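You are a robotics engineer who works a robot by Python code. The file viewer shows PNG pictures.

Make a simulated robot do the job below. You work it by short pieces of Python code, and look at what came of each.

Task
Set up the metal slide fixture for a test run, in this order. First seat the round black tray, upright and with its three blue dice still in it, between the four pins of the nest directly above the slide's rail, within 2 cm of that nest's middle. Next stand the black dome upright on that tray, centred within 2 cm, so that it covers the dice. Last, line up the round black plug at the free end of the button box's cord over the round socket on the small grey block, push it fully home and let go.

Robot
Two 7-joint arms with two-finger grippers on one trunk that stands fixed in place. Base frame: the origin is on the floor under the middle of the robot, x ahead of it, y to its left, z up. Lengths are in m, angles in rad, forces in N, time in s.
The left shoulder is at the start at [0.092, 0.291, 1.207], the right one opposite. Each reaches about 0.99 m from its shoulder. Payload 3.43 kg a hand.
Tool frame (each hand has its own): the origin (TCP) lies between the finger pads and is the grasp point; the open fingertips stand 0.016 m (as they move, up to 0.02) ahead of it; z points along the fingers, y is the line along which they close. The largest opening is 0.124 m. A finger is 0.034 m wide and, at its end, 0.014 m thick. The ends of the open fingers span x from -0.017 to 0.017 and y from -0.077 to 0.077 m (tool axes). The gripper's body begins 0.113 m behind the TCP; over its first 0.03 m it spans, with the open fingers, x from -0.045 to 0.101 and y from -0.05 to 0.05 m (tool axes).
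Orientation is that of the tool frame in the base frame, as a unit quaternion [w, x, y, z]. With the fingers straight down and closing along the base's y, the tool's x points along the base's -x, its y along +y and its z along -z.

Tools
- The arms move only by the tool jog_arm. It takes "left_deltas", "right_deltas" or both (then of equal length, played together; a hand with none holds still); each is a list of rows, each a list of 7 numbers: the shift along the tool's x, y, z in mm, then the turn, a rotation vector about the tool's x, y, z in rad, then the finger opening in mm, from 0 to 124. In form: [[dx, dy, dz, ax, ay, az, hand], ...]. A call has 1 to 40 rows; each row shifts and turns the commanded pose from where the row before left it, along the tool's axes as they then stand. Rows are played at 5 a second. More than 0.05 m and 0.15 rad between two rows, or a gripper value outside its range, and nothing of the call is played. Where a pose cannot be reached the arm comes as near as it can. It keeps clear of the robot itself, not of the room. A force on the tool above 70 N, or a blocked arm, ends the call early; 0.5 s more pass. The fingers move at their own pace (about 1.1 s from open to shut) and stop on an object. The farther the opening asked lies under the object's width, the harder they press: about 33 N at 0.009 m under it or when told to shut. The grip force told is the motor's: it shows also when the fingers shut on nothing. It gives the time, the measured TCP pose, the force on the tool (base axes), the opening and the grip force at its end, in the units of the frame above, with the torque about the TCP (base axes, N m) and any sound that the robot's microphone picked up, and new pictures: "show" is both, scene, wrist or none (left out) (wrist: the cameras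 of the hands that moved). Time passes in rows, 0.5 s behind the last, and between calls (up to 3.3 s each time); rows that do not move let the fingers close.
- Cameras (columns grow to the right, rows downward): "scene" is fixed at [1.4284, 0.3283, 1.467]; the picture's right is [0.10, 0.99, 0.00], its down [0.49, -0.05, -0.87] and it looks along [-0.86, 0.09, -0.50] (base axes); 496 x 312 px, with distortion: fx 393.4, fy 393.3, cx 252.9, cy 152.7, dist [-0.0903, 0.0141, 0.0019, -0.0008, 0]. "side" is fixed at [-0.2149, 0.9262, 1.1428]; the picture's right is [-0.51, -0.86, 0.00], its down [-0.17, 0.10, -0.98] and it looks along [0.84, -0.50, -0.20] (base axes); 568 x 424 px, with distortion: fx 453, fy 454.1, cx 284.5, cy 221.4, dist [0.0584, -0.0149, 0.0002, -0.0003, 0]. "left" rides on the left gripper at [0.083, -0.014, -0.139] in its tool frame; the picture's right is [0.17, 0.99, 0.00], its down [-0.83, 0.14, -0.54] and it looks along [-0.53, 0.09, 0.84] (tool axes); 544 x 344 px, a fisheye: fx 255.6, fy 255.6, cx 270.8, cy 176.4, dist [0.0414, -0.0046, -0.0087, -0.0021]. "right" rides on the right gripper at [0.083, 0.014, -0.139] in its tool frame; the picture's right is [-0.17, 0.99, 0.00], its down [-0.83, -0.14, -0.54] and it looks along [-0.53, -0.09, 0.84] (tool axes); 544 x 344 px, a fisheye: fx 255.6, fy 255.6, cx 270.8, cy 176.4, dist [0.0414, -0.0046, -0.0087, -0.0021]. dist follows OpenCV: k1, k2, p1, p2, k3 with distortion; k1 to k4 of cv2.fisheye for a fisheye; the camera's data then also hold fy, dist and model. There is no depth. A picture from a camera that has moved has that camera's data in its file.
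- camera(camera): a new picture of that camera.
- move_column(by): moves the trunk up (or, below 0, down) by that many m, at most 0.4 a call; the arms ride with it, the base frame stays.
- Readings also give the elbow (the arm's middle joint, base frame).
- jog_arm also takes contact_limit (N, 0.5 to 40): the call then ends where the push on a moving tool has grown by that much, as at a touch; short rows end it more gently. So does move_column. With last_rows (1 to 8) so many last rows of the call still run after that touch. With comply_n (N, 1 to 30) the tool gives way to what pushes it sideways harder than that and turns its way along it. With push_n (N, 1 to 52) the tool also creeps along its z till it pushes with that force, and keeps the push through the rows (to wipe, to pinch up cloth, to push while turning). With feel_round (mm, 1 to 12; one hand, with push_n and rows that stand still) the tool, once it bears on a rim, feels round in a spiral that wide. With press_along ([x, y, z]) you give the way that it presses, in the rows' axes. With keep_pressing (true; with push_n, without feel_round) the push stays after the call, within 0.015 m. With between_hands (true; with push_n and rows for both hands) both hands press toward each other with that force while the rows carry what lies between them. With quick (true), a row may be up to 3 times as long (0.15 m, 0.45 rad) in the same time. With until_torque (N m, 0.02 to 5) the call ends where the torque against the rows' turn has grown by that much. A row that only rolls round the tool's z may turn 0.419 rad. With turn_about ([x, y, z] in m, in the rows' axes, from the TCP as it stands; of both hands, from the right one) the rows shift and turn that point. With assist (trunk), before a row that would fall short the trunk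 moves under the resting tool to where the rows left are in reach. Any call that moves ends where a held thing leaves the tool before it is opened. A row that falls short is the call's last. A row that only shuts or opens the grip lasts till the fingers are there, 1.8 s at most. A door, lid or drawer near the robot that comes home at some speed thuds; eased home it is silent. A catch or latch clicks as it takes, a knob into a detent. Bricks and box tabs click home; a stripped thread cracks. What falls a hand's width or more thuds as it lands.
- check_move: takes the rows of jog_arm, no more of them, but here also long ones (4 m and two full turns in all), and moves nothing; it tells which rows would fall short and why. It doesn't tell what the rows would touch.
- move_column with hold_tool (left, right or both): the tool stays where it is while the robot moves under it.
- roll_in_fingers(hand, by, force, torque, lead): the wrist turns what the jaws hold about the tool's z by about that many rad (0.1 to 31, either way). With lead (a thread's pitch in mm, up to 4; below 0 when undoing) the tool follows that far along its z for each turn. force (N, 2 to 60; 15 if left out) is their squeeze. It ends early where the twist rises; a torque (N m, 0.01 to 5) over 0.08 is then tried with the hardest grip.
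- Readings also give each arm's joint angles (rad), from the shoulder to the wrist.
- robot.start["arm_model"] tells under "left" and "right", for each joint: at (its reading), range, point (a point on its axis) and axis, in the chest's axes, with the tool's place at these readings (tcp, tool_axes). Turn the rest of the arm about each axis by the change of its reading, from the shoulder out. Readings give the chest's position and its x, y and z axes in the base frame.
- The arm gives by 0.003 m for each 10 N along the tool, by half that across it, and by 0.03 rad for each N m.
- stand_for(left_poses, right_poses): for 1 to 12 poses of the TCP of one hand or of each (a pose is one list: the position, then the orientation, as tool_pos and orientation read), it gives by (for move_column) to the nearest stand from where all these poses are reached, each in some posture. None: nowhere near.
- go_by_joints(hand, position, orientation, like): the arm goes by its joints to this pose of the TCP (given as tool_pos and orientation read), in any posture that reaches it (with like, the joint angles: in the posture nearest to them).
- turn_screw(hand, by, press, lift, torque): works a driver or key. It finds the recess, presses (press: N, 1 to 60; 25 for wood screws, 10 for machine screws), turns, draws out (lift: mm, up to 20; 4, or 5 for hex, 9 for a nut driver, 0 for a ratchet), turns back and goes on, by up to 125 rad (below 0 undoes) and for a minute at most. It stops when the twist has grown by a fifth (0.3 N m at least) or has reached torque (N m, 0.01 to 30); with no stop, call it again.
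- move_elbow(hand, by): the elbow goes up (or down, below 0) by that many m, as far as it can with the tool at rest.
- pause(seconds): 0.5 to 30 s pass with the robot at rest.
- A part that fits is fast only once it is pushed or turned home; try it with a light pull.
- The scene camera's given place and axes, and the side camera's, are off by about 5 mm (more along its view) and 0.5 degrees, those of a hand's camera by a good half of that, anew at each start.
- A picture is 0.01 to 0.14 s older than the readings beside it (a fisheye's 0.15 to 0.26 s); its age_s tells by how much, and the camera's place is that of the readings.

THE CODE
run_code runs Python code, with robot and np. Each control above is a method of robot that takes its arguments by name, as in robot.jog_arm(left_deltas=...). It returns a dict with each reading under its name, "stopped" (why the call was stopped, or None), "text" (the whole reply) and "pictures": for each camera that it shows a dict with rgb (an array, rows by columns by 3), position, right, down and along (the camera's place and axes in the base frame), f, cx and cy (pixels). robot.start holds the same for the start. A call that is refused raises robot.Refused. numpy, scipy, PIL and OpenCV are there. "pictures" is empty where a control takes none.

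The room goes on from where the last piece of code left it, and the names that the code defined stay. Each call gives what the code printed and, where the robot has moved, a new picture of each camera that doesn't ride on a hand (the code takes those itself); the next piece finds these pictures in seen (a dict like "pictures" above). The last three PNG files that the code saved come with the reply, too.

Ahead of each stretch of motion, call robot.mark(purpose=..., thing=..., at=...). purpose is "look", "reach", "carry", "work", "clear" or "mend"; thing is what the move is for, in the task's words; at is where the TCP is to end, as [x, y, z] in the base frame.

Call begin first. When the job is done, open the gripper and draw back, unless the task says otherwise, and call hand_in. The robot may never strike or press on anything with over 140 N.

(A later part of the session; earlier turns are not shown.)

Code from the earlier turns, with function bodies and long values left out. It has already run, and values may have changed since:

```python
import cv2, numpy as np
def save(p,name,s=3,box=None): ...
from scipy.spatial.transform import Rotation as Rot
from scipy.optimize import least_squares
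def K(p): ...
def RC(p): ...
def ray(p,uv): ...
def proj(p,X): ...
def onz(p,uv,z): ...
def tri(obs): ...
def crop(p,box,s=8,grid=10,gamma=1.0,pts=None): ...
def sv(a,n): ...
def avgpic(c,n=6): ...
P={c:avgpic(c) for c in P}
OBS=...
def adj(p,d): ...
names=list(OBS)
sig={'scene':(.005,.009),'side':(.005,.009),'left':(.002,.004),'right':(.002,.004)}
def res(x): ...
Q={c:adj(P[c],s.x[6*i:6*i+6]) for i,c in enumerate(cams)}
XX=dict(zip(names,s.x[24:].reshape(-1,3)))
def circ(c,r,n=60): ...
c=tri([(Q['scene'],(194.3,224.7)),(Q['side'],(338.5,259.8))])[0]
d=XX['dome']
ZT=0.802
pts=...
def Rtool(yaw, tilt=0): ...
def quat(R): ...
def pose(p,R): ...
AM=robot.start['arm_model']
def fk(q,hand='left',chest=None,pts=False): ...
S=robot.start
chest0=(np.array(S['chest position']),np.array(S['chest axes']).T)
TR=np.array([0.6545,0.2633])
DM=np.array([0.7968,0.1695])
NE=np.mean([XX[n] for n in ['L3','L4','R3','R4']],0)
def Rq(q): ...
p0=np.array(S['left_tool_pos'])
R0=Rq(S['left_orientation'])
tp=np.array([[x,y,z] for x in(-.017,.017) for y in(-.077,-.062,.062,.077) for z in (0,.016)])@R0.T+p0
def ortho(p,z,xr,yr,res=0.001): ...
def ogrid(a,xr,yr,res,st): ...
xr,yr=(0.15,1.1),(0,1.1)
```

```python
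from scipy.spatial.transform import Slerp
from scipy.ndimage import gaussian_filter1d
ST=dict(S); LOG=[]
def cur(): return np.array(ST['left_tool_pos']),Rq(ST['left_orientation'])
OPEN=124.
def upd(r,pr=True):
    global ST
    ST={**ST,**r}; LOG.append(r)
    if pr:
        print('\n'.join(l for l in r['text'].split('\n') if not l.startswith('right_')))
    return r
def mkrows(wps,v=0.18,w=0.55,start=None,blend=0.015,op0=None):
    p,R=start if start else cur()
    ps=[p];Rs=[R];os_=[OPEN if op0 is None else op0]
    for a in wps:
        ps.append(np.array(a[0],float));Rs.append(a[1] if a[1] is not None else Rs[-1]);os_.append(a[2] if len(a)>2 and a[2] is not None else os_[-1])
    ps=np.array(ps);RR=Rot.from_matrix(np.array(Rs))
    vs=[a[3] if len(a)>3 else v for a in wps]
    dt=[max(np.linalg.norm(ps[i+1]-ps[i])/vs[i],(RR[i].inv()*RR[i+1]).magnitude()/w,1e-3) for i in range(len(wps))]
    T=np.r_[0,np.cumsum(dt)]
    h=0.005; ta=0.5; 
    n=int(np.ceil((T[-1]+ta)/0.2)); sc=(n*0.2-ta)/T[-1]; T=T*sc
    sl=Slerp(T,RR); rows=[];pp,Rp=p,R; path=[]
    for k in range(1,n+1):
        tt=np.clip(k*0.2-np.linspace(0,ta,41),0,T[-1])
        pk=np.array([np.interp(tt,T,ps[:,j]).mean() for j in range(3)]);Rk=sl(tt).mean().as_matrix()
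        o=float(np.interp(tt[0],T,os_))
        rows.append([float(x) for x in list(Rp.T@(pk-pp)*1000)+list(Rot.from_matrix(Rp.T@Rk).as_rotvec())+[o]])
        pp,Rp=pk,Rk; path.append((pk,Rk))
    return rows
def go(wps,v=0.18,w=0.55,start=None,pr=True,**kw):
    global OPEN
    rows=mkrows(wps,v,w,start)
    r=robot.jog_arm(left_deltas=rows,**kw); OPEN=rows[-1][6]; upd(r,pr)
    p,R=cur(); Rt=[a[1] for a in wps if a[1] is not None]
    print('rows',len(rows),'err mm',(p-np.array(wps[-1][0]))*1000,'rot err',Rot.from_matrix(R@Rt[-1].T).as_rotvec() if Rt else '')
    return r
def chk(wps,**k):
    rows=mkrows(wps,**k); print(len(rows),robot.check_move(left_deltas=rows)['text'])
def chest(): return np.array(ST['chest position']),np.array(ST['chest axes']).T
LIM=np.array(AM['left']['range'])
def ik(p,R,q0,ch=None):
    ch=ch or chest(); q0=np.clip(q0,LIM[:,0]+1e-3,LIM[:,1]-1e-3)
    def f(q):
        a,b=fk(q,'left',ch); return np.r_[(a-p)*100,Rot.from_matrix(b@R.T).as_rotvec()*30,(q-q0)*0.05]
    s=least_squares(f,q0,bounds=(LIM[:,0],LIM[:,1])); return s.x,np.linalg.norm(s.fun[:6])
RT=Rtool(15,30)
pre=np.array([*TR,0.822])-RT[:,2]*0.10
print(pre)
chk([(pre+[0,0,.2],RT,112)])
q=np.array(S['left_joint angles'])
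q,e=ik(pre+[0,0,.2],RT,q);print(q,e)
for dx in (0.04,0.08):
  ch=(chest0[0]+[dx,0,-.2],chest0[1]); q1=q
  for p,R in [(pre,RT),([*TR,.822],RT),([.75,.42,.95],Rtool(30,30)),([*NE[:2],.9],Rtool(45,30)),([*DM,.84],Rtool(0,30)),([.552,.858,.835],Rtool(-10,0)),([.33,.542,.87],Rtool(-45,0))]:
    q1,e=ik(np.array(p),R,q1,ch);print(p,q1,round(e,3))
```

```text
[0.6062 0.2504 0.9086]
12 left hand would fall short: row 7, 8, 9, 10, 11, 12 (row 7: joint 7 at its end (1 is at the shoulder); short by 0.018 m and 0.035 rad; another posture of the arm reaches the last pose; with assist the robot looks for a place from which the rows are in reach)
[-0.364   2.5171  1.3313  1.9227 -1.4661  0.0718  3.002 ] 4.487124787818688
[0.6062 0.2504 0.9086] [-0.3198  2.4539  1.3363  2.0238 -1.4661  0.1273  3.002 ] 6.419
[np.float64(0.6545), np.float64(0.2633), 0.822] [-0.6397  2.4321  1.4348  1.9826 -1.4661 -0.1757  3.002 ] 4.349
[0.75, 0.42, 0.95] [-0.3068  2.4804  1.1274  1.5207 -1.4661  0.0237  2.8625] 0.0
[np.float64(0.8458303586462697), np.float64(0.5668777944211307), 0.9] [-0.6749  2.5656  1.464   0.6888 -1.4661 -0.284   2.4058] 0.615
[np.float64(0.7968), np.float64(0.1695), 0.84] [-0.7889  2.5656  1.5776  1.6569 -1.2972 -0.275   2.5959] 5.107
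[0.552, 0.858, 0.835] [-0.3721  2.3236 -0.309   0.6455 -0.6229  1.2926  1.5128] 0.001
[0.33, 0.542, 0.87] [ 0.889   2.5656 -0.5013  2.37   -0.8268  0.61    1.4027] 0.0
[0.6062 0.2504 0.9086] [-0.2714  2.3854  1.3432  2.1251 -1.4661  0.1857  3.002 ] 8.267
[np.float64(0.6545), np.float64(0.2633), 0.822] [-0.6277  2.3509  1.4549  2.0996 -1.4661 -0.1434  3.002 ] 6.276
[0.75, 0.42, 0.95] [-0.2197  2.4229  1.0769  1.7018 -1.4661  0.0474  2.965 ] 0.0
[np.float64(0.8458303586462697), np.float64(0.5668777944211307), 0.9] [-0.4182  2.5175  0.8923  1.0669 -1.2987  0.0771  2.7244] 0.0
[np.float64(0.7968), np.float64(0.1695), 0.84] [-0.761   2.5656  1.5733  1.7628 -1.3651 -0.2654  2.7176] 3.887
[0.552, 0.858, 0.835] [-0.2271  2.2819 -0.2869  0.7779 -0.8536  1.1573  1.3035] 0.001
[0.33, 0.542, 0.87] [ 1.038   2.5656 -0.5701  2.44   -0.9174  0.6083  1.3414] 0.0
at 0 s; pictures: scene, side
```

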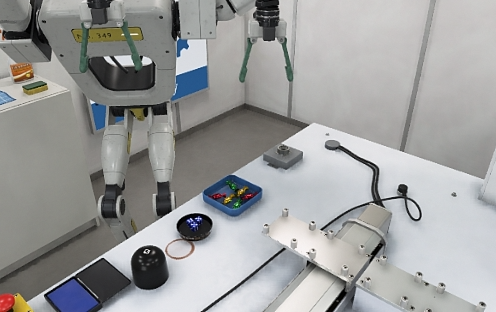

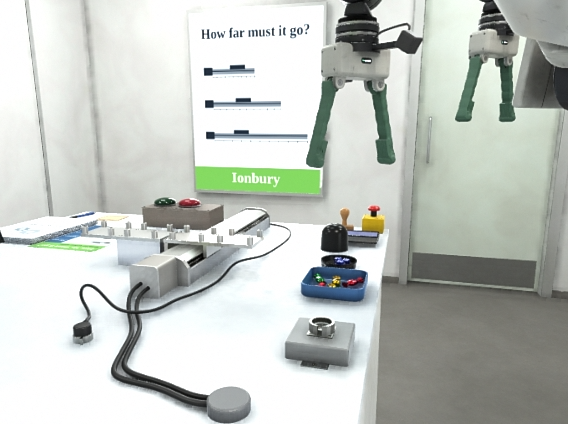

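```python
for yaw in (0,-10,-20,-30):
    RT=Rtool(yaw,30)
    pre=np.array([*TR,0.822])-RT[:,2]*0.10
    chk([(pre+[0,0,.22],RT,112)])
    q,e=ik(pre+[0,0,.22],RT,np.array(S['left_joint angles']));print(yaw,q,e)
print(robot.stand_for(left_poses=[pose([*TR,.822],Rtool(-20,30)),pose([*DM,.84],Rtool(-25,30)),pose([*(NE[:2]+.01),.897],Rtool(45,30)),pose([*(NE[:2]+.01),.97],Rtool(45,30)),pose([.552,.858,.825],Rtool(-10,0)),pose([.33,.542,.86],Rtool(-45,0))])['text'])
for d in (0.02,0.03,.04,.05,.06): print(d,robot.stand_for(left_poses=[pose([NE[0]+d,NE[1]+d*.4,.897],Rtool(45,30))])['text'],robot.stand_for(left_poses=[pose([.552+d*.6,.858+d*.8,.825],Rtool(-10,0))])['text'])
```

```text
12 every row is in reach
0 [ 0.0349  2.5656  0.8349  2.1089 -0.9883  0.1517  2.9905] 0.00020345872455789472
12 every row is in reach
-10 [ 0.1098  2.5279  0.6984  2.1124 -0.8262  0.1879  2.7781] 0.0001192548647692232
12 every row is in reach
-20 [ 0.1157  2.4525  0.6645  2.0856 -0.7705  0.2374  2.5411] 0.00010130759493293692
12 every row is in reach
-30 [ 0.112   2.3972  0.6332  2.0364 -0.7211  0.3157  2.3088] 9.797733193099636e-05
by: -0.2
0.02 by: -0.2 by: None
0.03 by: -0.2 by: None
0.04 by: -0.2 by: None
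0.05 by: -0.3 by: None
0.06 by: None by: None
at 0 s; pictures: scene, side
```

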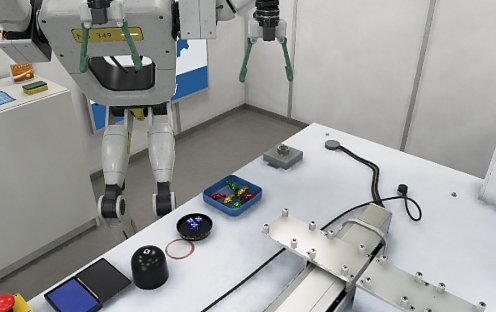

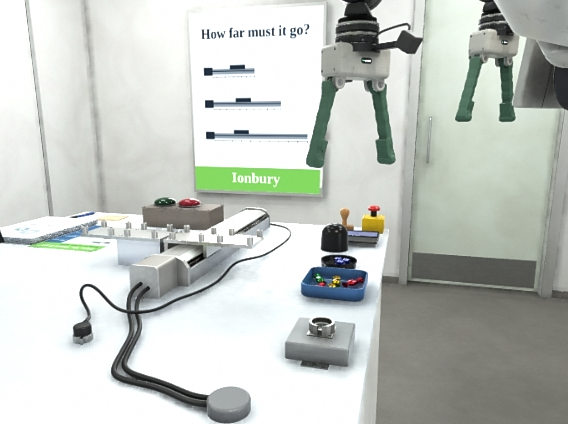

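```python
RT=Rtool(-20,30)
pre=np.array([*TR,0.822])-RT[:,2]*0.09
robot.mark(purpose='reach',thing='round black tray',at=[*map(float,TR),0.822])
go([(pre+[0,0,.22],RT,116)])
r=upd(robot.move_column(by=-0.2)); print(r['right_tool_pos'],r['right_elbow'])
W1=avgpic('left',4); W1['st']=dict(ST)
save(W1,'a.png')
```

```text
time_s: 2.8
left_tool_pos: [0.6136, 0.2789, 1.1189]
left_orientation: [0.254, 0.17, 0.951, -0.045]
left_force: [0.2, -0.2, 0.5]
left_wrist_torque: [0.01, -0.02, -0.01]
left_gripper_width: 0.1179
left_grip_force: 0.1
left_joint angles: [0.007, 2.398, 0.805, 2.065, -0.885, 0.199, 2.506]
left_elbow: [0.2699, 0.5316, 1.4488]
left joints allow a turn about the tool's z of: [5.585, -0.524]
trunk travel left (down, up): [-0.361, 0.23]
chest position: [0.0756, -0.0002, 1.2184]
chest axes: [[0.84, 0.0, -0.5426], [0.0, 1.0, 0.0], [0.5426, 0.0, 0.84]]
rows 12 err mm [ 1.3862  0.2091 -1.0423] rot err [ 0.0013  0.0014 -0.0045]
time_s: 5.8
left_tool_pos: [0.6121, 0.2793, 0.9208]
left_orientation: [0.257, 0.168, 0.951, -0.043]
left_force: [0.6, 0.6, 0.5]
left_wrist_torque: [-0.03, -0.04, 0.0]
left_gripper_width: 0.1179
left_grip_force: 0.0
left_joint angles: [0.333, 2.386, 0.702, 2.227, -0.831, 0.195, 2.602]
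left_elbow: [0.2796, 0.541, 1.2666]
trunk travel left (down, up): [-0.161, 0.43]
chest position: [0.1241, 0.0004, 1.016]
chest axes: [[0.7364, 0.0001, -0.6765], [0.0, 1.0, 0.0001], [0.6765, -0.0001, 0.7364]]
the right hand was carried 0.025 m aside
[0.4552, 0.0637, 0.9263] [0.4401, -0.2203, 1.2335]
left 2.989405091786778
at 6 s; pictures: scene, side, a.png
```

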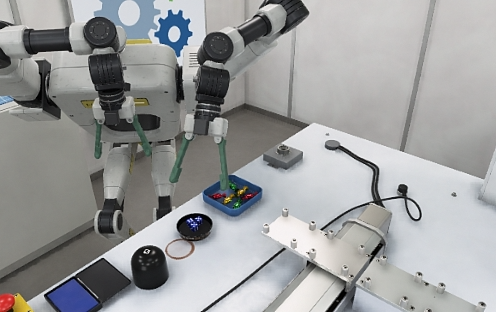

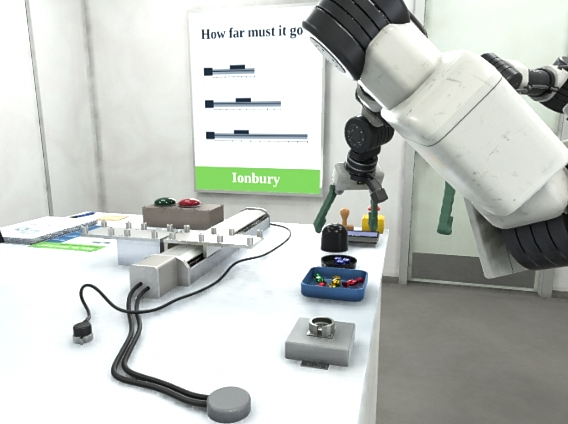

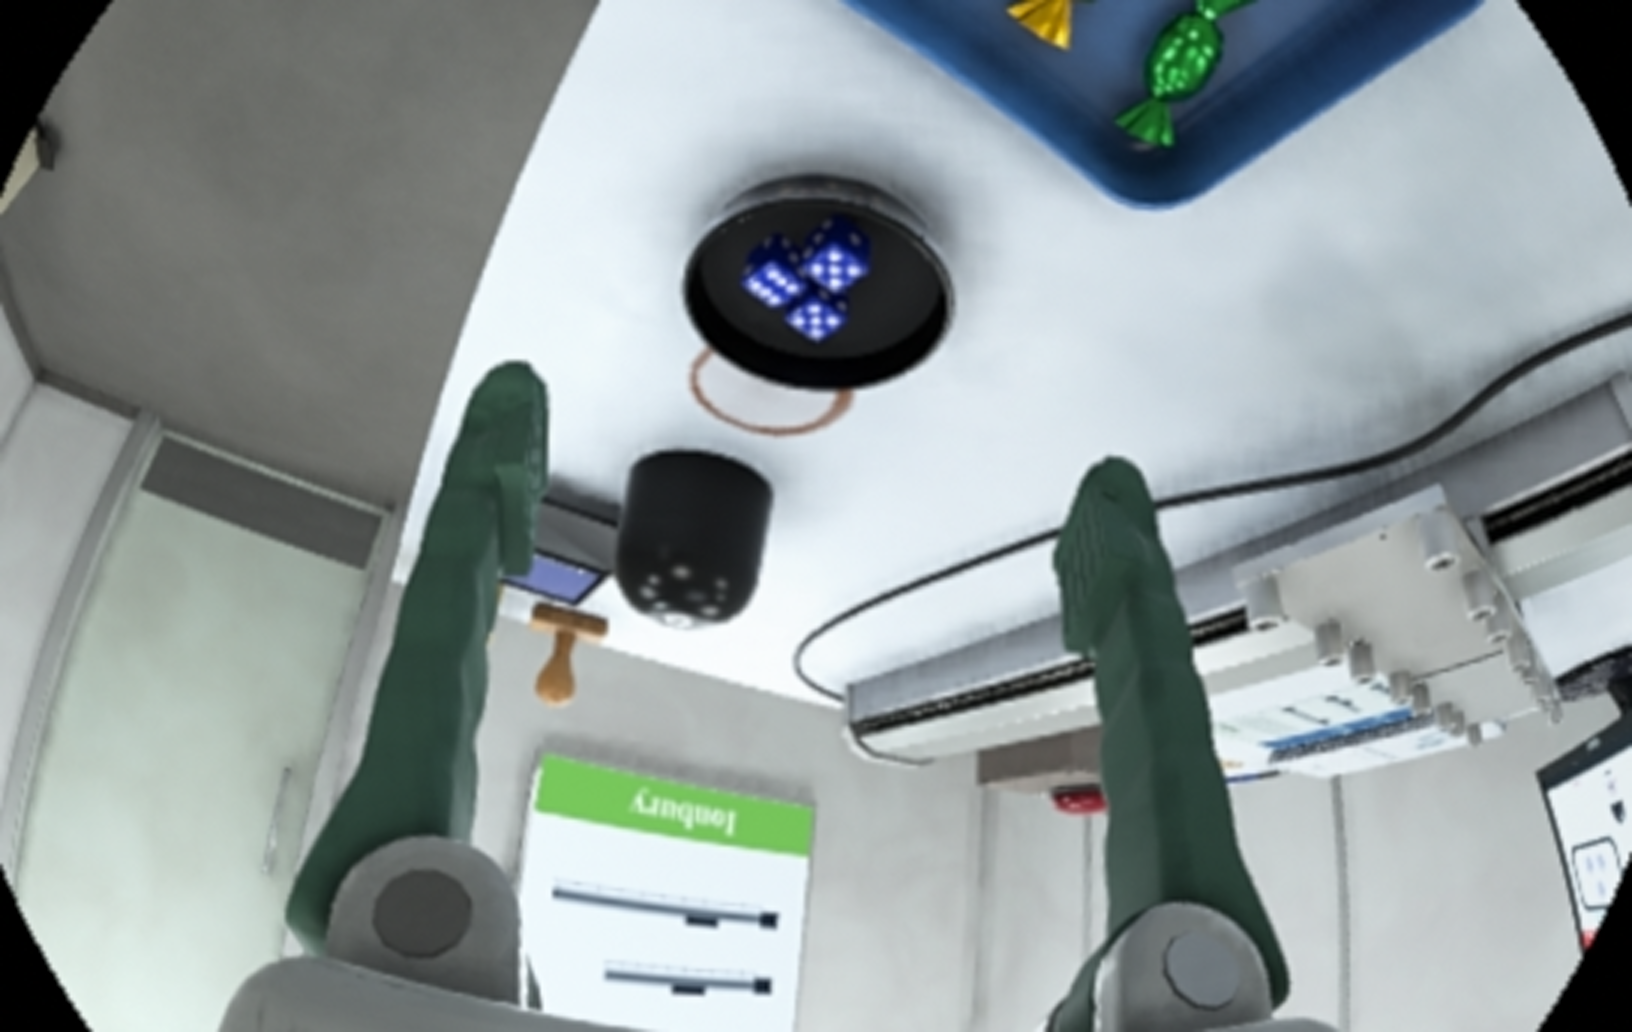

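```python
def wpic(n=4):
    robot.camera(camera='left')
    p=avgpic('left',n); p['tp'],p['tR']=cur(); return p
W1=wpic(); W0=dict(P['left']); W0['tp'],W0['tR']=p0,R0
print(W1['position'],W1['tp']+W1['tR']@[.083,-.014,-.139], W1['tR'].T@RC(W1), W0['tR'].T@RC(W0),W0['tR'].T@(W0['position']-p0))
pts=np.vstack([circ([*TR,.822],.0445),circ([*TR,.805],.041),circ([*DM,.805],.038),[XX['dome']]])
sv(crop(W1,(190,50,330,215),7,gamma=.6,pts=proj(W1,pts)),'a.png')
sv(crop(W1,(400,150,530,260),10,pts=proj(W1,[XX[n] for n in names if n[0] in 'LR'])),'b.png')
```

```text
left 2.0961841063589923
[0.4735 0.3141 0.9995] [0.4741 0.3142 0.9991] [[ 0.1656 -0.8304 -0.532 ]
 [ 0.9862  0.1403  0.0881]
 [ 0.0015 -0.5392  0.8422]] [[ 0.1677 -0.8303 -0.5315]
 [ 0.9858  0.1414  0.0903]
 [ 0.0002 -0.5391  0.8422]] [ 0.0825 -0.0139 -0.1391]
at 6 s; pictures: a.png, b.png
```

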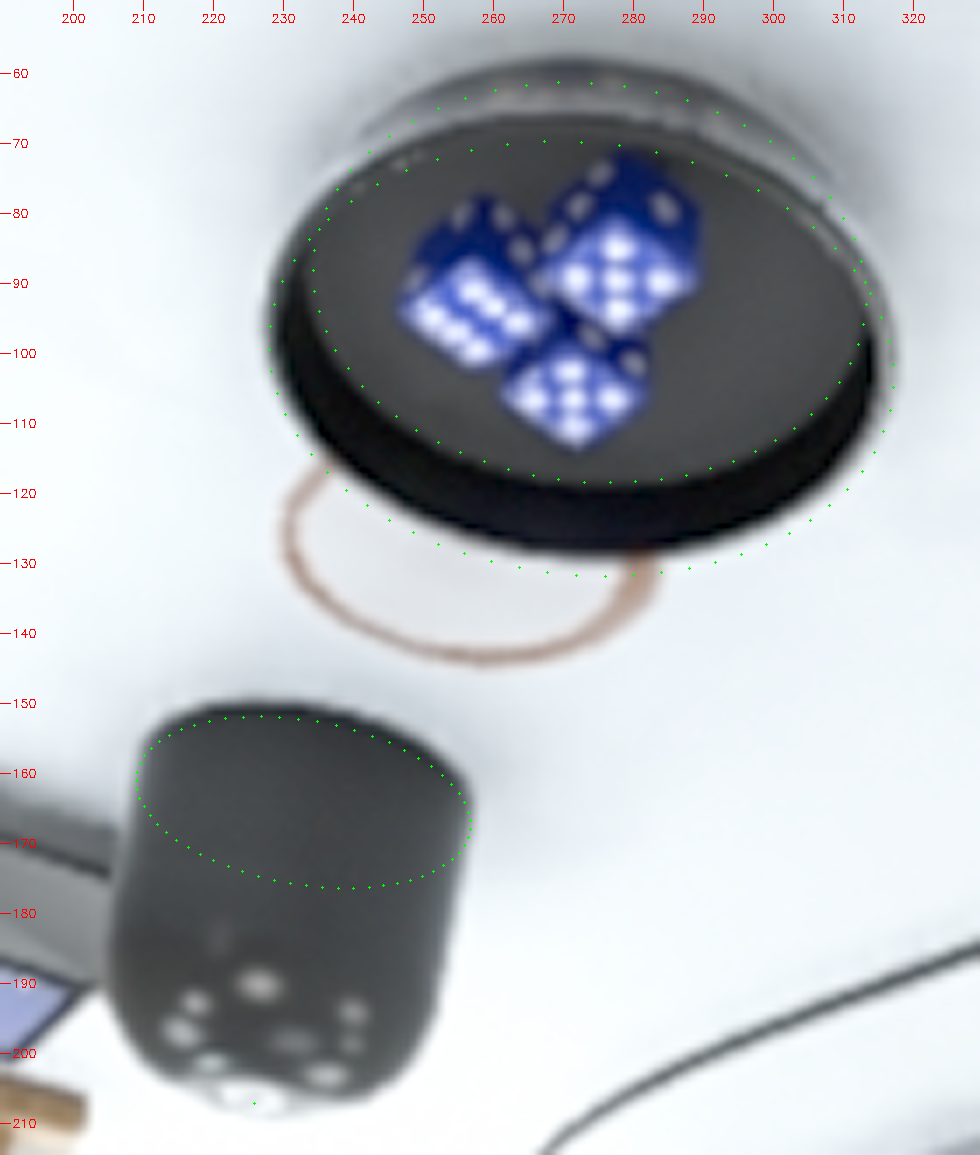

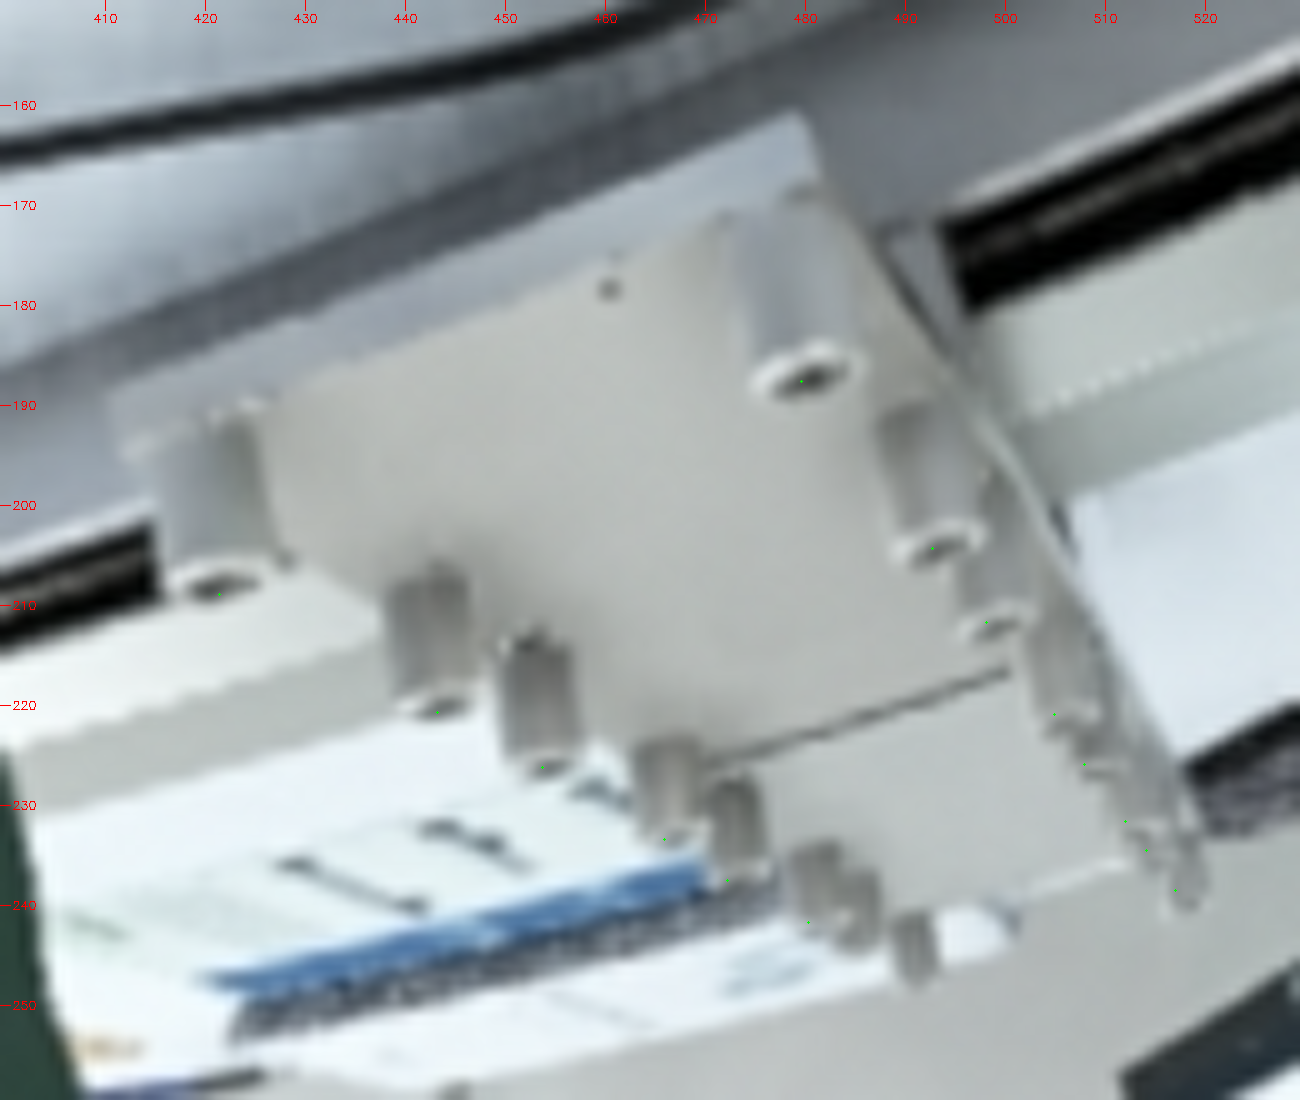

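```python
def cp(box,s,L): return [(box[0]+x/s-.5,box[1]+y/s-.5) for x,y in L]
V={'scene':P['scene'],'side':P['side'],'right':P['right'],'left':W0,'W1':W1}
for n,uv in zip(['L1','L2','L3','R1','R2','R3','R4'],cp((400,150),10,[(803,379),(935,547),(993,624),(219,585),(438,706),(547,765),(672,838)])): OBS[n]['W1']=uv
OBS['dome']['W1']=cp((190,50),7,[(247,1098)])[0]
# circles: name -> (centre key, z key, obs)
CIR={'trim':('tray','ztray',{'W1':cp((190,50),7,[(268,320),(297,405),(400,497),(500,540),(600,553),(700,541),(800,492),(872,420),(895,350),(560,110),(400,142),(700,130)]),
   'scene':cp((120,205),9,[(510,195),(560,115),(690,74),(780,100),(832,170)]),'side':cp((300,210),12,[(255,590),(460,537),(682,610),(340,548),(600,555)])}),
 'tbot':('tray','zt',{'W1':cp((190,50),7,[(570,57),(450,78),(700,80),(365,132),(800,142)]),'scene':cp((120,205),9,[(660,321),(580,305),(760,295)])}),
 'dbot':('dome','zt',{'W1':cp((190,50),7,[(260,698),(170,715),(400,730),(460,775)]),'scene':cp((120,205),9,[(255,758),(160,728),(350,742),(425,675)]),'side':cp((300,210),12,[(410,507),(300,497),(530,500)]),'right':cp((300,130),7,[(245,489),(165,525),(310,508)])}),
}
PAR={'tray':list(TR),'dome':list(DM),'ztray':[.822],'zt':[.804],'r_trim':[.0445],'r_tbot':[.041],'r_dbot':[.038]}
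def wadj(p,he,d=None):
    Rt=p['tR']; dd=np.r_[Rt@he[:3],Rt@he[3:]]
    if d is not None: dd=dd+d
    return adj(p,dd)
def cdist(p,c,r,uvs):
    q=proj(p,circ(c,r,180)); out=[]
    tn=np.roll(q,-1,0)-np.roll(q,1,0); tn/=np.linalg.norm(tn,axis=1)[:,None]
    for uv in uvs:
        i=np.argmin(((q-uv)**2).sum(1)); e=uv-q[i]; out.append(e[0]*tn[i,1]-e[1]*tn[i,0])
    return np.array(out)
def BA(show=()):
    global Q,XX,HE,PAR
    vn=list(V); names=list(OBS); pn=list(PAR)
    X0=np.array([XX[n] if n in XX else tri([(V[c],uv) for c,uv in OBS[n].items()])[0] for n in names])
    nv=6+6*len(vn)
    def unpack(x):
        he=x[:6];Qq={}
        for i,c in enumerate(vn):
            d=x[6+6*i:12+6*i]; Qq[c]=wadj(V[c],he,d) if 'tR' in V[c] else adj(V[c],d)
        X=x[nv:nv+3*len(names)].reshape(-1,3); k=nv+3*len(names); pr={}
        for n in pn: pr[n]=list(x[k:k+len(PAR[n])]); k+=len(PAR[n])
        return he,Qq,X,pr
    idx={c:[j for j,n in enumerate(names) if c in OBS[n]] for c in vn}
    uvs={c:np.array([OBS[names[j]][c] for j in idx[c]]) for c in vn}
    def res(x):
        he,Qq,X,pr=unpack(x); r=[he[:3]/.002,he[3:]/.004]
        for i,c in enumerate(vn):
            d=x[6+6*i:12+6*i]; sg=(.0005,.0015) if 'tR' in V[c] else sig[c]
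            r+=[d[:3]/sg[0],d[3:]/sg[1]]
            if idx[c]: r.append(((proj(Qq[c],X[idx[c]])-uvs[c])/.45).ravel())
        for n,(ck,zk,ob) in CIR.items():
            for c,u in ob.items(): r.append(cdist(Qq[c],pr[ck]+pr[zk],pr['r_'+n][0],np.array(u))/.6)
        return np.concatenate(r)
    s=least_squares(res,np.r_[np.zeros(nv),X0.ravel(),np.concatenate([PAR[n] for n in pn])],loss='soft_l1',max_nfev=25,x_scale=1e-3)
    HE,Q,X,PAR=unpack(s.x); XX=dict(zip(names,X))
    print('cost',s.cost,len(s.fun),'HE',HE); print(s.x[6:nv].reshape(-1,6)); print({k:np.round(v,4) for k,v in PAR.items()})
    for n in show: print(n,XX[n],[np.round(proj(Q[c],XX[n])-uv,1) for c,uv in OBS[n].items()])
BA(['L3','L4','R3','R4','dome','stain','sock','plug'])
```

```text
cost 27.227696405993 240 HE [-0.0017  0.0011  0.0018 -0.0008  0.0012 -0.0039]
[[-0.0014 -0.0014 -0.001   0.0077 -0.0015 -0.0014]
 [ 0.0041  0.0024 -0.0017  0.0007  0.0054  0.0017]
 [-0.0031 -0.0007  0.0015  0.0019 -0.0005  0.0047]
 [ 0.      0.     -0.0001  0.0004  0.0004 -0.    ]
 [ 0.0001  0.      0.     -0.0005 -0.0001  0.0002]]
{'tray': array([0.6527, 0.2646]), 'dome': array([0.7971, 0.1716]), 'ztray': array([0.8197]), 'zt': array([0.8024]), 'r_trim': array([0.044]), 'r_tbot': array([0.0397]), 'r_dbot': array([0.0392])}
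L3 [0.7928 0.5681 0.8935] [array([ 0.1, -0.2]), array([-0.1, -0.3]), array([ 0.1, -0.5]), array([-0. ,  0.4]), array([-0.1, -0.1])]
L4 [0.8455 0.6205 0.8932] [array([ 0.2, -0. ]), array([0.2, 0. ])]
R3 [0.8454 0.5157 0.8936] [array([ 0.2, -0.1]), array([0.2, 0.1]), array([0.1, 0. ]), array([0.1, 0.1]), array([-0.1,  0. ])]
R4 [0.8981 0.5677 0.8936] [array([ 0.2, -0.2]), array([0.1, 0.5]), array([0.1, 0.2]), array([-0.3,  0. ])]
dome [0.7971 0.1704 0.8742] [array([0.1, 0.1]), array([0., 0.]), array([ 0.1, -0.9]), array([-0. , -0.2])]
stain [0.7174 0.2282 0.8009] [array([-0.5,  0.1]), array([ 0.5, -0.1])]
sock [0.3296 0.5435 0.8462] [array([0., 0.]), array([-0. , -0.1]), array([-0.1,  0.4]), array([ 0. , -0.2])]
plug [0.5524 0.859  0.8252] [array([0.3, 1.1]), array([0.6, 0.5]), array([ 0.4, -0.1])]
at 6 s; pictures: none, as the robot has not moved
```

```python
TR=np.array(PAR['tray']);DM=np.array(PAR['dome']);NE=np.mean([XX[n] for n in ['L3','L4','R3','R4']],0)
def hd(y): return np.array([np.cos(np.radians(y)),np.sin(np.radians(y)),0])
g=np.array([*TR,0.8265])+hd(-20)*.003
RN=Rtool(45,30)
chk([(g,RT),(g+[0,0,.1],RT),([*NE[:2],.95],RN),([*NE[:2],.90],RN)])
robot.mark(purpose='reach',thing='round black tray',at=list(map(float,g)))
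go([(g+[0,0,.02]-hd(-20)*.004,RT,112,.12),(g,RT,108,.05)])
W2=wpic(); save(W2,'a.png')
```

```text
20 left hand would fall short: row 17, 18 (row 17: joint 2, 5 at its end (1 is at the shoulder); short by 0.009 m and 0.035 rad; another posture of the arm reaches the last pose; with assist the robot looks for a place from which the rows are in reach)
time_s: 7.9
left_tool_pos: [0.6545, 0.2625, 0.8245]
left_orientation: [0.254, 0.166, 0.952, -0.046]
left_force: [-0.3, -0.2, -0.3]
left_wrist_torque: [-0.01, 0.0, 0.03]
left_gripper_width: 0.109
left_grip_force: 0.1
left_joint angles: [-0.047, 2.375, 0.852, 2.15, -0.859, -0.045, 2.538]
left_elbow: [0.3648, 0.5375, 1.1943]
left joints allow a turn about the tool's z of: [5.585, -0.524]
trunk travel left (down, up): [-0.161, 0.43]
chest position: [0.1245, 0.0006, 1.0156]
chest axes: [[0.7361, -0.0001, -0.6769], [0.0, 1.0, -0.0001], [0.6769, 0.0001, 0.7361]]
rows 9 err mm [-0.9723 -1.0568 -2.    ] rot err [-0.0025  0.0026  0.0029]
left 3.277452129122832
at 8 s; pictures: scene, side, a.png
```

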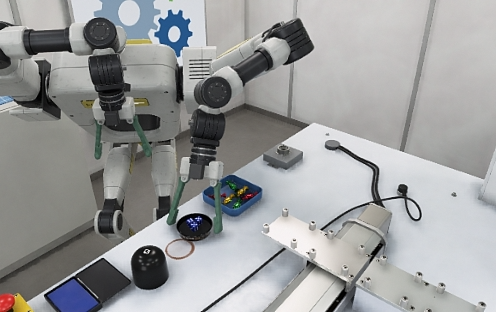

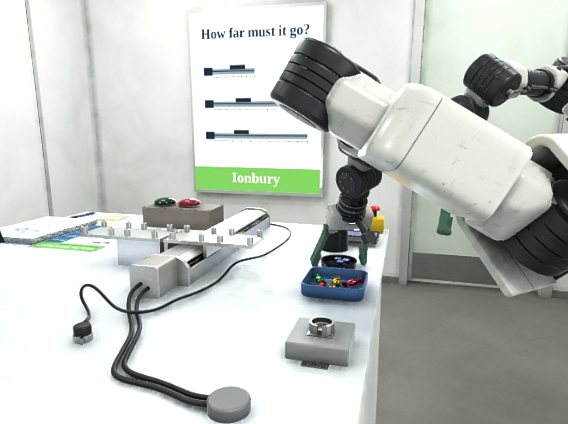

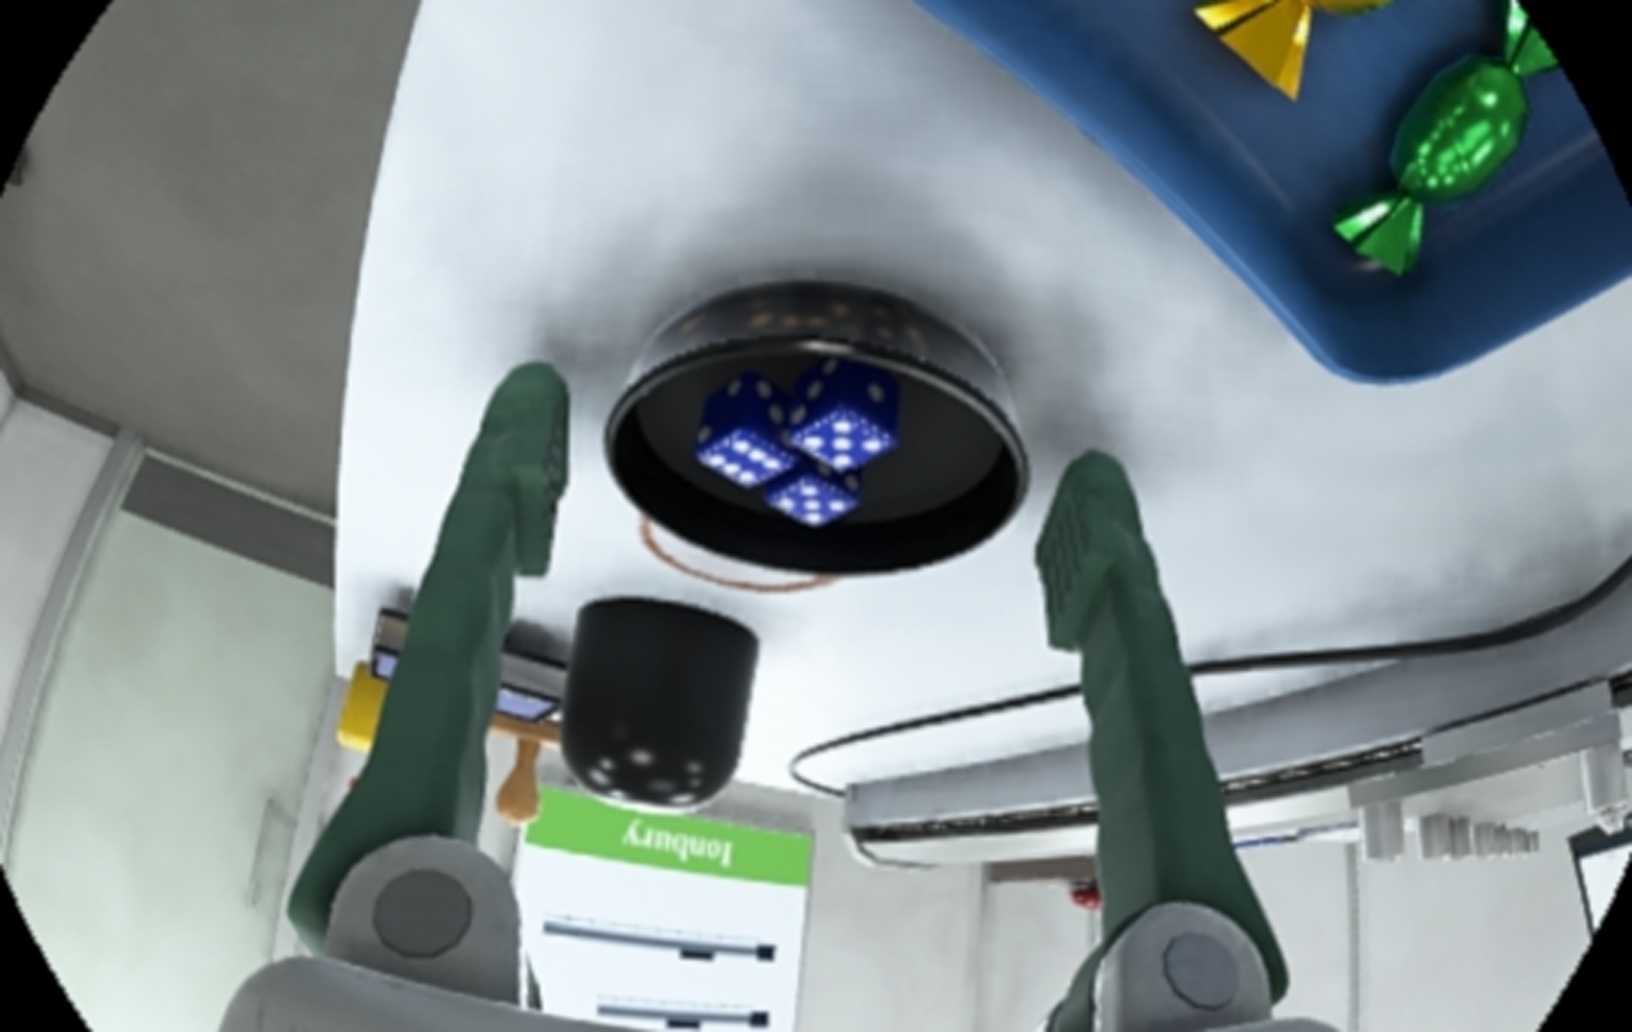

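```python
def grip(*ws,**kw):
    global OPEN
    r=robot.jog_arm(left_deltas=[[0,0,0,0,0,0,float(w)] for w in ws],**kw); OPEN=float(ws[-1]); return upd(r)
grip(92,81)
W3=wpic(); sv(np.vstack([crop(W2,(150,80,400,230),5,gamma=.7),crop(W3,(150,80,400,230),5,gamma=.7)]),'a.png')
g,_=cur()
for yaw in (45,42,40,38,35):
    RN=Rtool(yaw,30)
    chk([(g+[0.01,0,.05],RT),([.70,.35,.935],Rtool(0,30)),([*NE[:2],.935],RN),([*NE[:2],.90],RN)])
    for z in (.935,.9): print(ik(np.array([*NE[:2],z]),RN,np.array(ST['left_joint angles'])))
```

```text
time_s: 9.5
left_tool_pos: [0.6547, 0.2625, 0.8248]
left_orientation: [0.254, 0.167, 0.952, -0.045]
left_force: [0.1, -0.7, 0.2]
left_mean force: [0.2, 0.08, 0.18]
left_wrist_torque: [0.0, -0.01, -0.02]
left_gripper_width: 0.0888
left_grip_force: 20.0
left_joint angles: [-0.045, 2.375, 0.852, 2.152, -0.859, -0.047, 2.539]
left_elbow: [0.3617, 0.5385, 1.1963]
left joints allow a turn about the tool's z of: [5.585, -0.524]
trunk travel left (down, up): [-0.161, 0.43]
chest position: [0.1246, 0.0005, 1.0156]
chest axes: [[0.736, 0.0, -0.677], [0.0, 1.0, 0.0], [0.677, 0.0, 0.736]]
left 9.191784757347046
16 left hand would fall short: row 14 (row 14: joint 2, 5 at its end (1 is at the shoulder); short by 0.012 m and 0.035 rad; another posture of the arm reaches the last pose; with assist the robot looks for a place from which the rows are in reach)
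(array([-0.3863,  2.5656,  1.2901,  0.7449, -1.4661, -0.1422,  2.456 ]), np.float64(1.0951602890249095))
(array([-0.4679,  2.5656,  1.3827,  0.7155, -1.4661, -0.2199,  2.4377]), np.float64(0.27869301594488105))
16 left hand would fall short: row 15 (row 15: joint 2, 5 at its end (1 is at the shoulder); short by 0.008 m and 0.017 rad; another posture of the arm reaches the last pose; with assist the robot looks for a place from which the rows are in reach)
(array([-0.3947,  2.5656,  1.3202,  0.7198, -1.4661, -0.146 ,  2.3841]), np.float64(0.6563436607431353))
(array([-0.4109,  2.5656,  1.2089,  0.7655, -1.3986, -0.0727,  2.4464]), np.float64(0.0028752002434087737))
16 every row is in reach
(array([-0.4004,  2.5656,  1.3411,  0.7022, -1.4661, -0.1483,  2.3348]), np.float64(0.38312495187336065))
(array([-0.3477,  2.5656,  1.0319,  0.8384, -1.3162,  0.0581,  2.4928]), np.float64(0.0014220469756346104))
16 every row is in reach
(array([-0.4062,  2.5656,  1.3627,  0.6837, -1.4661, -0.1506,  2.2846]), np.float64(0.12640865070903065))
(array([-0.3028,  2.5656,  0.9169,  0.8918, -1.248 ,  0.1384,  2.5186]), np.float64(0.000931278067935911))
16 every row is in reach
(array([-0.3189,  2.5656,  1.0926,  0.7765, -1.3584,  0.0675,  2.3389]), np.float64(0.0022992117980075726))
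(array([-0.2512,  2.5656,  0.7927,  0.9532, -1.1583,  0.2201,  2.539 ]), np.float64(0.0005985578492564786))
at 10 s; pictures: scene, side, a.png
```

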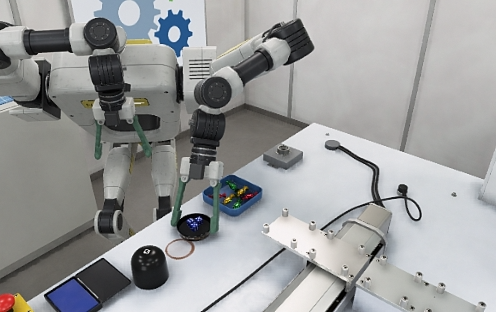

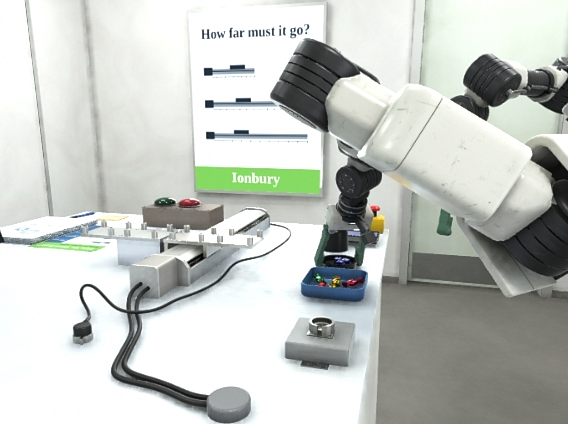

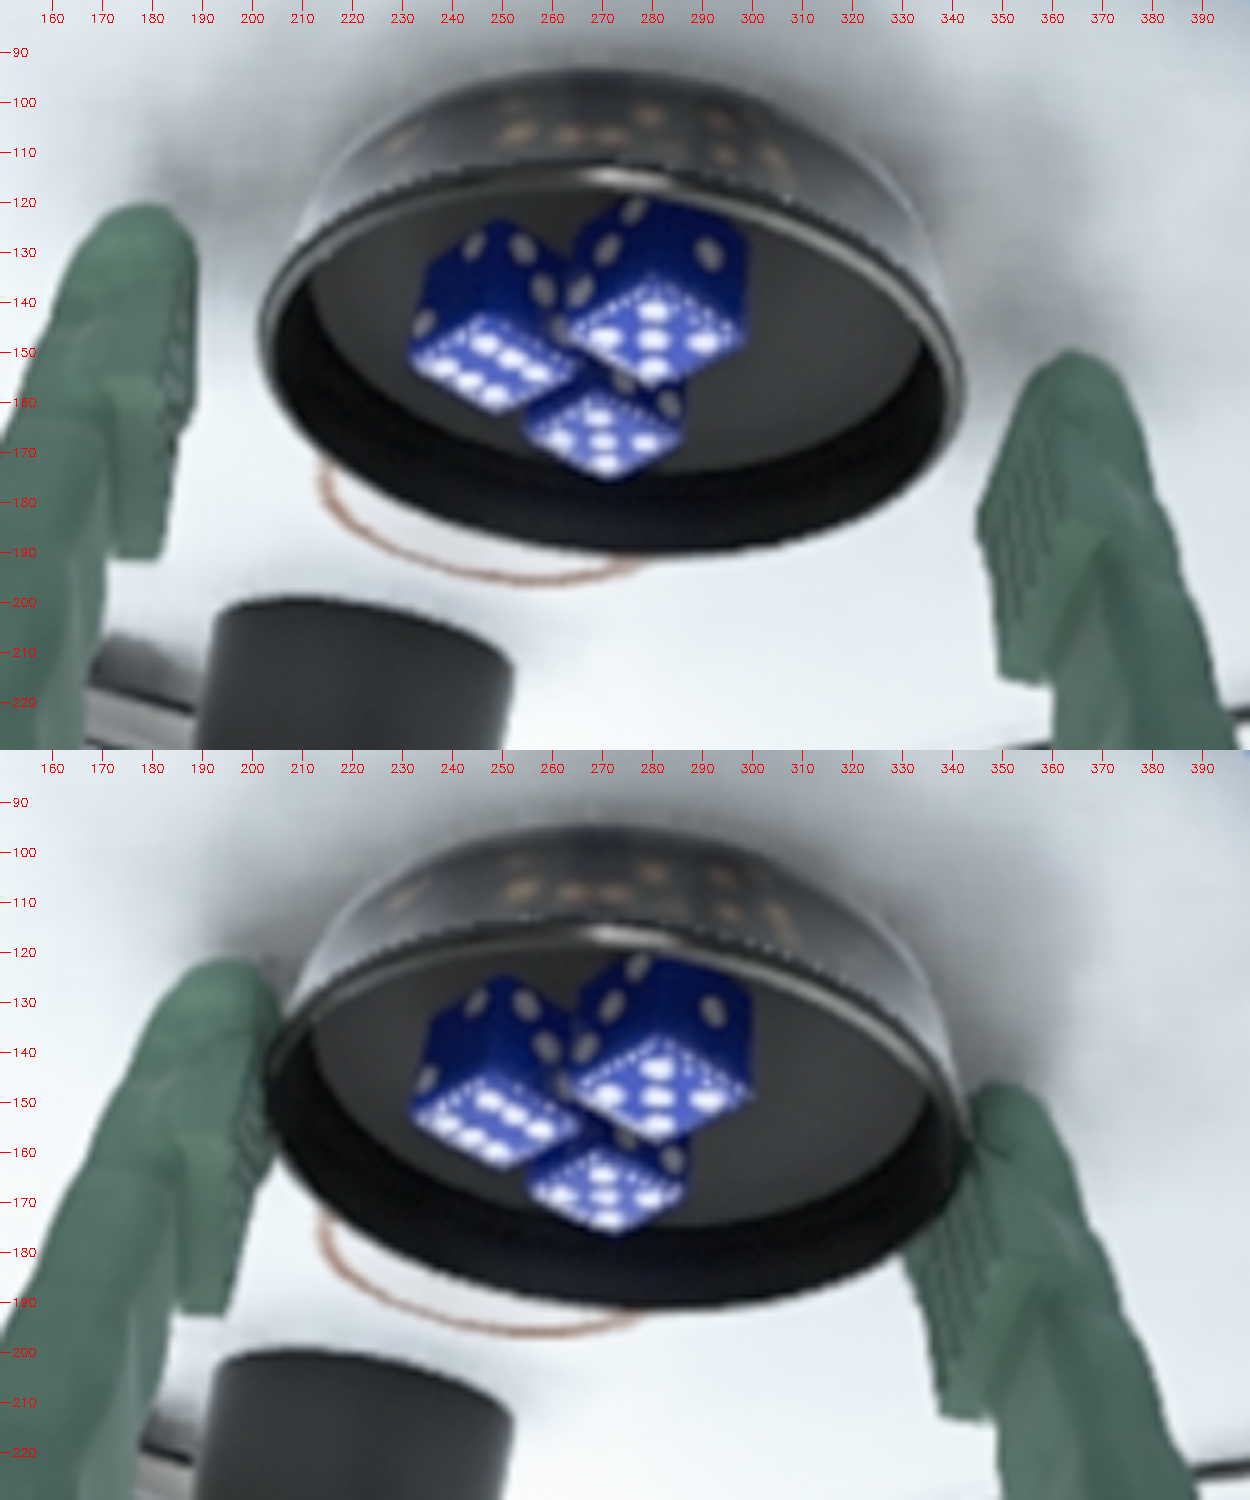

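```python
TOFF=g-np.array([*TR,PAR['zt'][0]]); print(TOFF)
robot.mark(purpose='carry',thing='round black tray',at=[float(NE[0]),float(NE[1]),0.901])
go([(g+[0.005,0,.05],RT,None,.10),([.70,.35,.938],Rtool(0,30)),([*(NE[:2]+hd(38)[:2]*.002),.932],Rtool(37,30))],v=.15,w=.45)
W4=wpic(); save(W4,'a.png')
```

```text
[ 0.002  -0.0021  0.0224]
time_s: 11.7
left_tool_pos: [0.6977, 0.3467, 0.9302]
left_orientation: [0.258, 0.011, 0.966, -0.007]
left_force: [-0.8, -0.9, 0.2]
left_wrist_torque: [0.0, 0.03, 0.0]
left_gripper_width: 0.0812
left_grip_force: 0.2
left_joint angles: [0.136, 2.396, 0.829, 1.916, -1.049, 0.169, 2.648]
left_elbow: [0.326, 0.5337, 1.2358]
left joints allow a turn about the tool's z of: [5.76, -0.349]
trunk travel left (down, up): [-0.161, 0.43]
chest position: [0.1245, 0.0005, 1.0156]
chest axes: [[0.7361, 0.0, -0.6769], [0.0, 1.0, 0.0], [0.6769, 0.0, 0.7361]]
stopped in row 8 (left hand): the held thing left the tool; the commanded pose is now the measured one
rows 18 err mm [-149.3323 -222.5342   -1.8   ] rot err [-0.0081 -0.001  -0.6706]
left 5.051579031585332
at 12 s; pictures: scene, side, a.png
```

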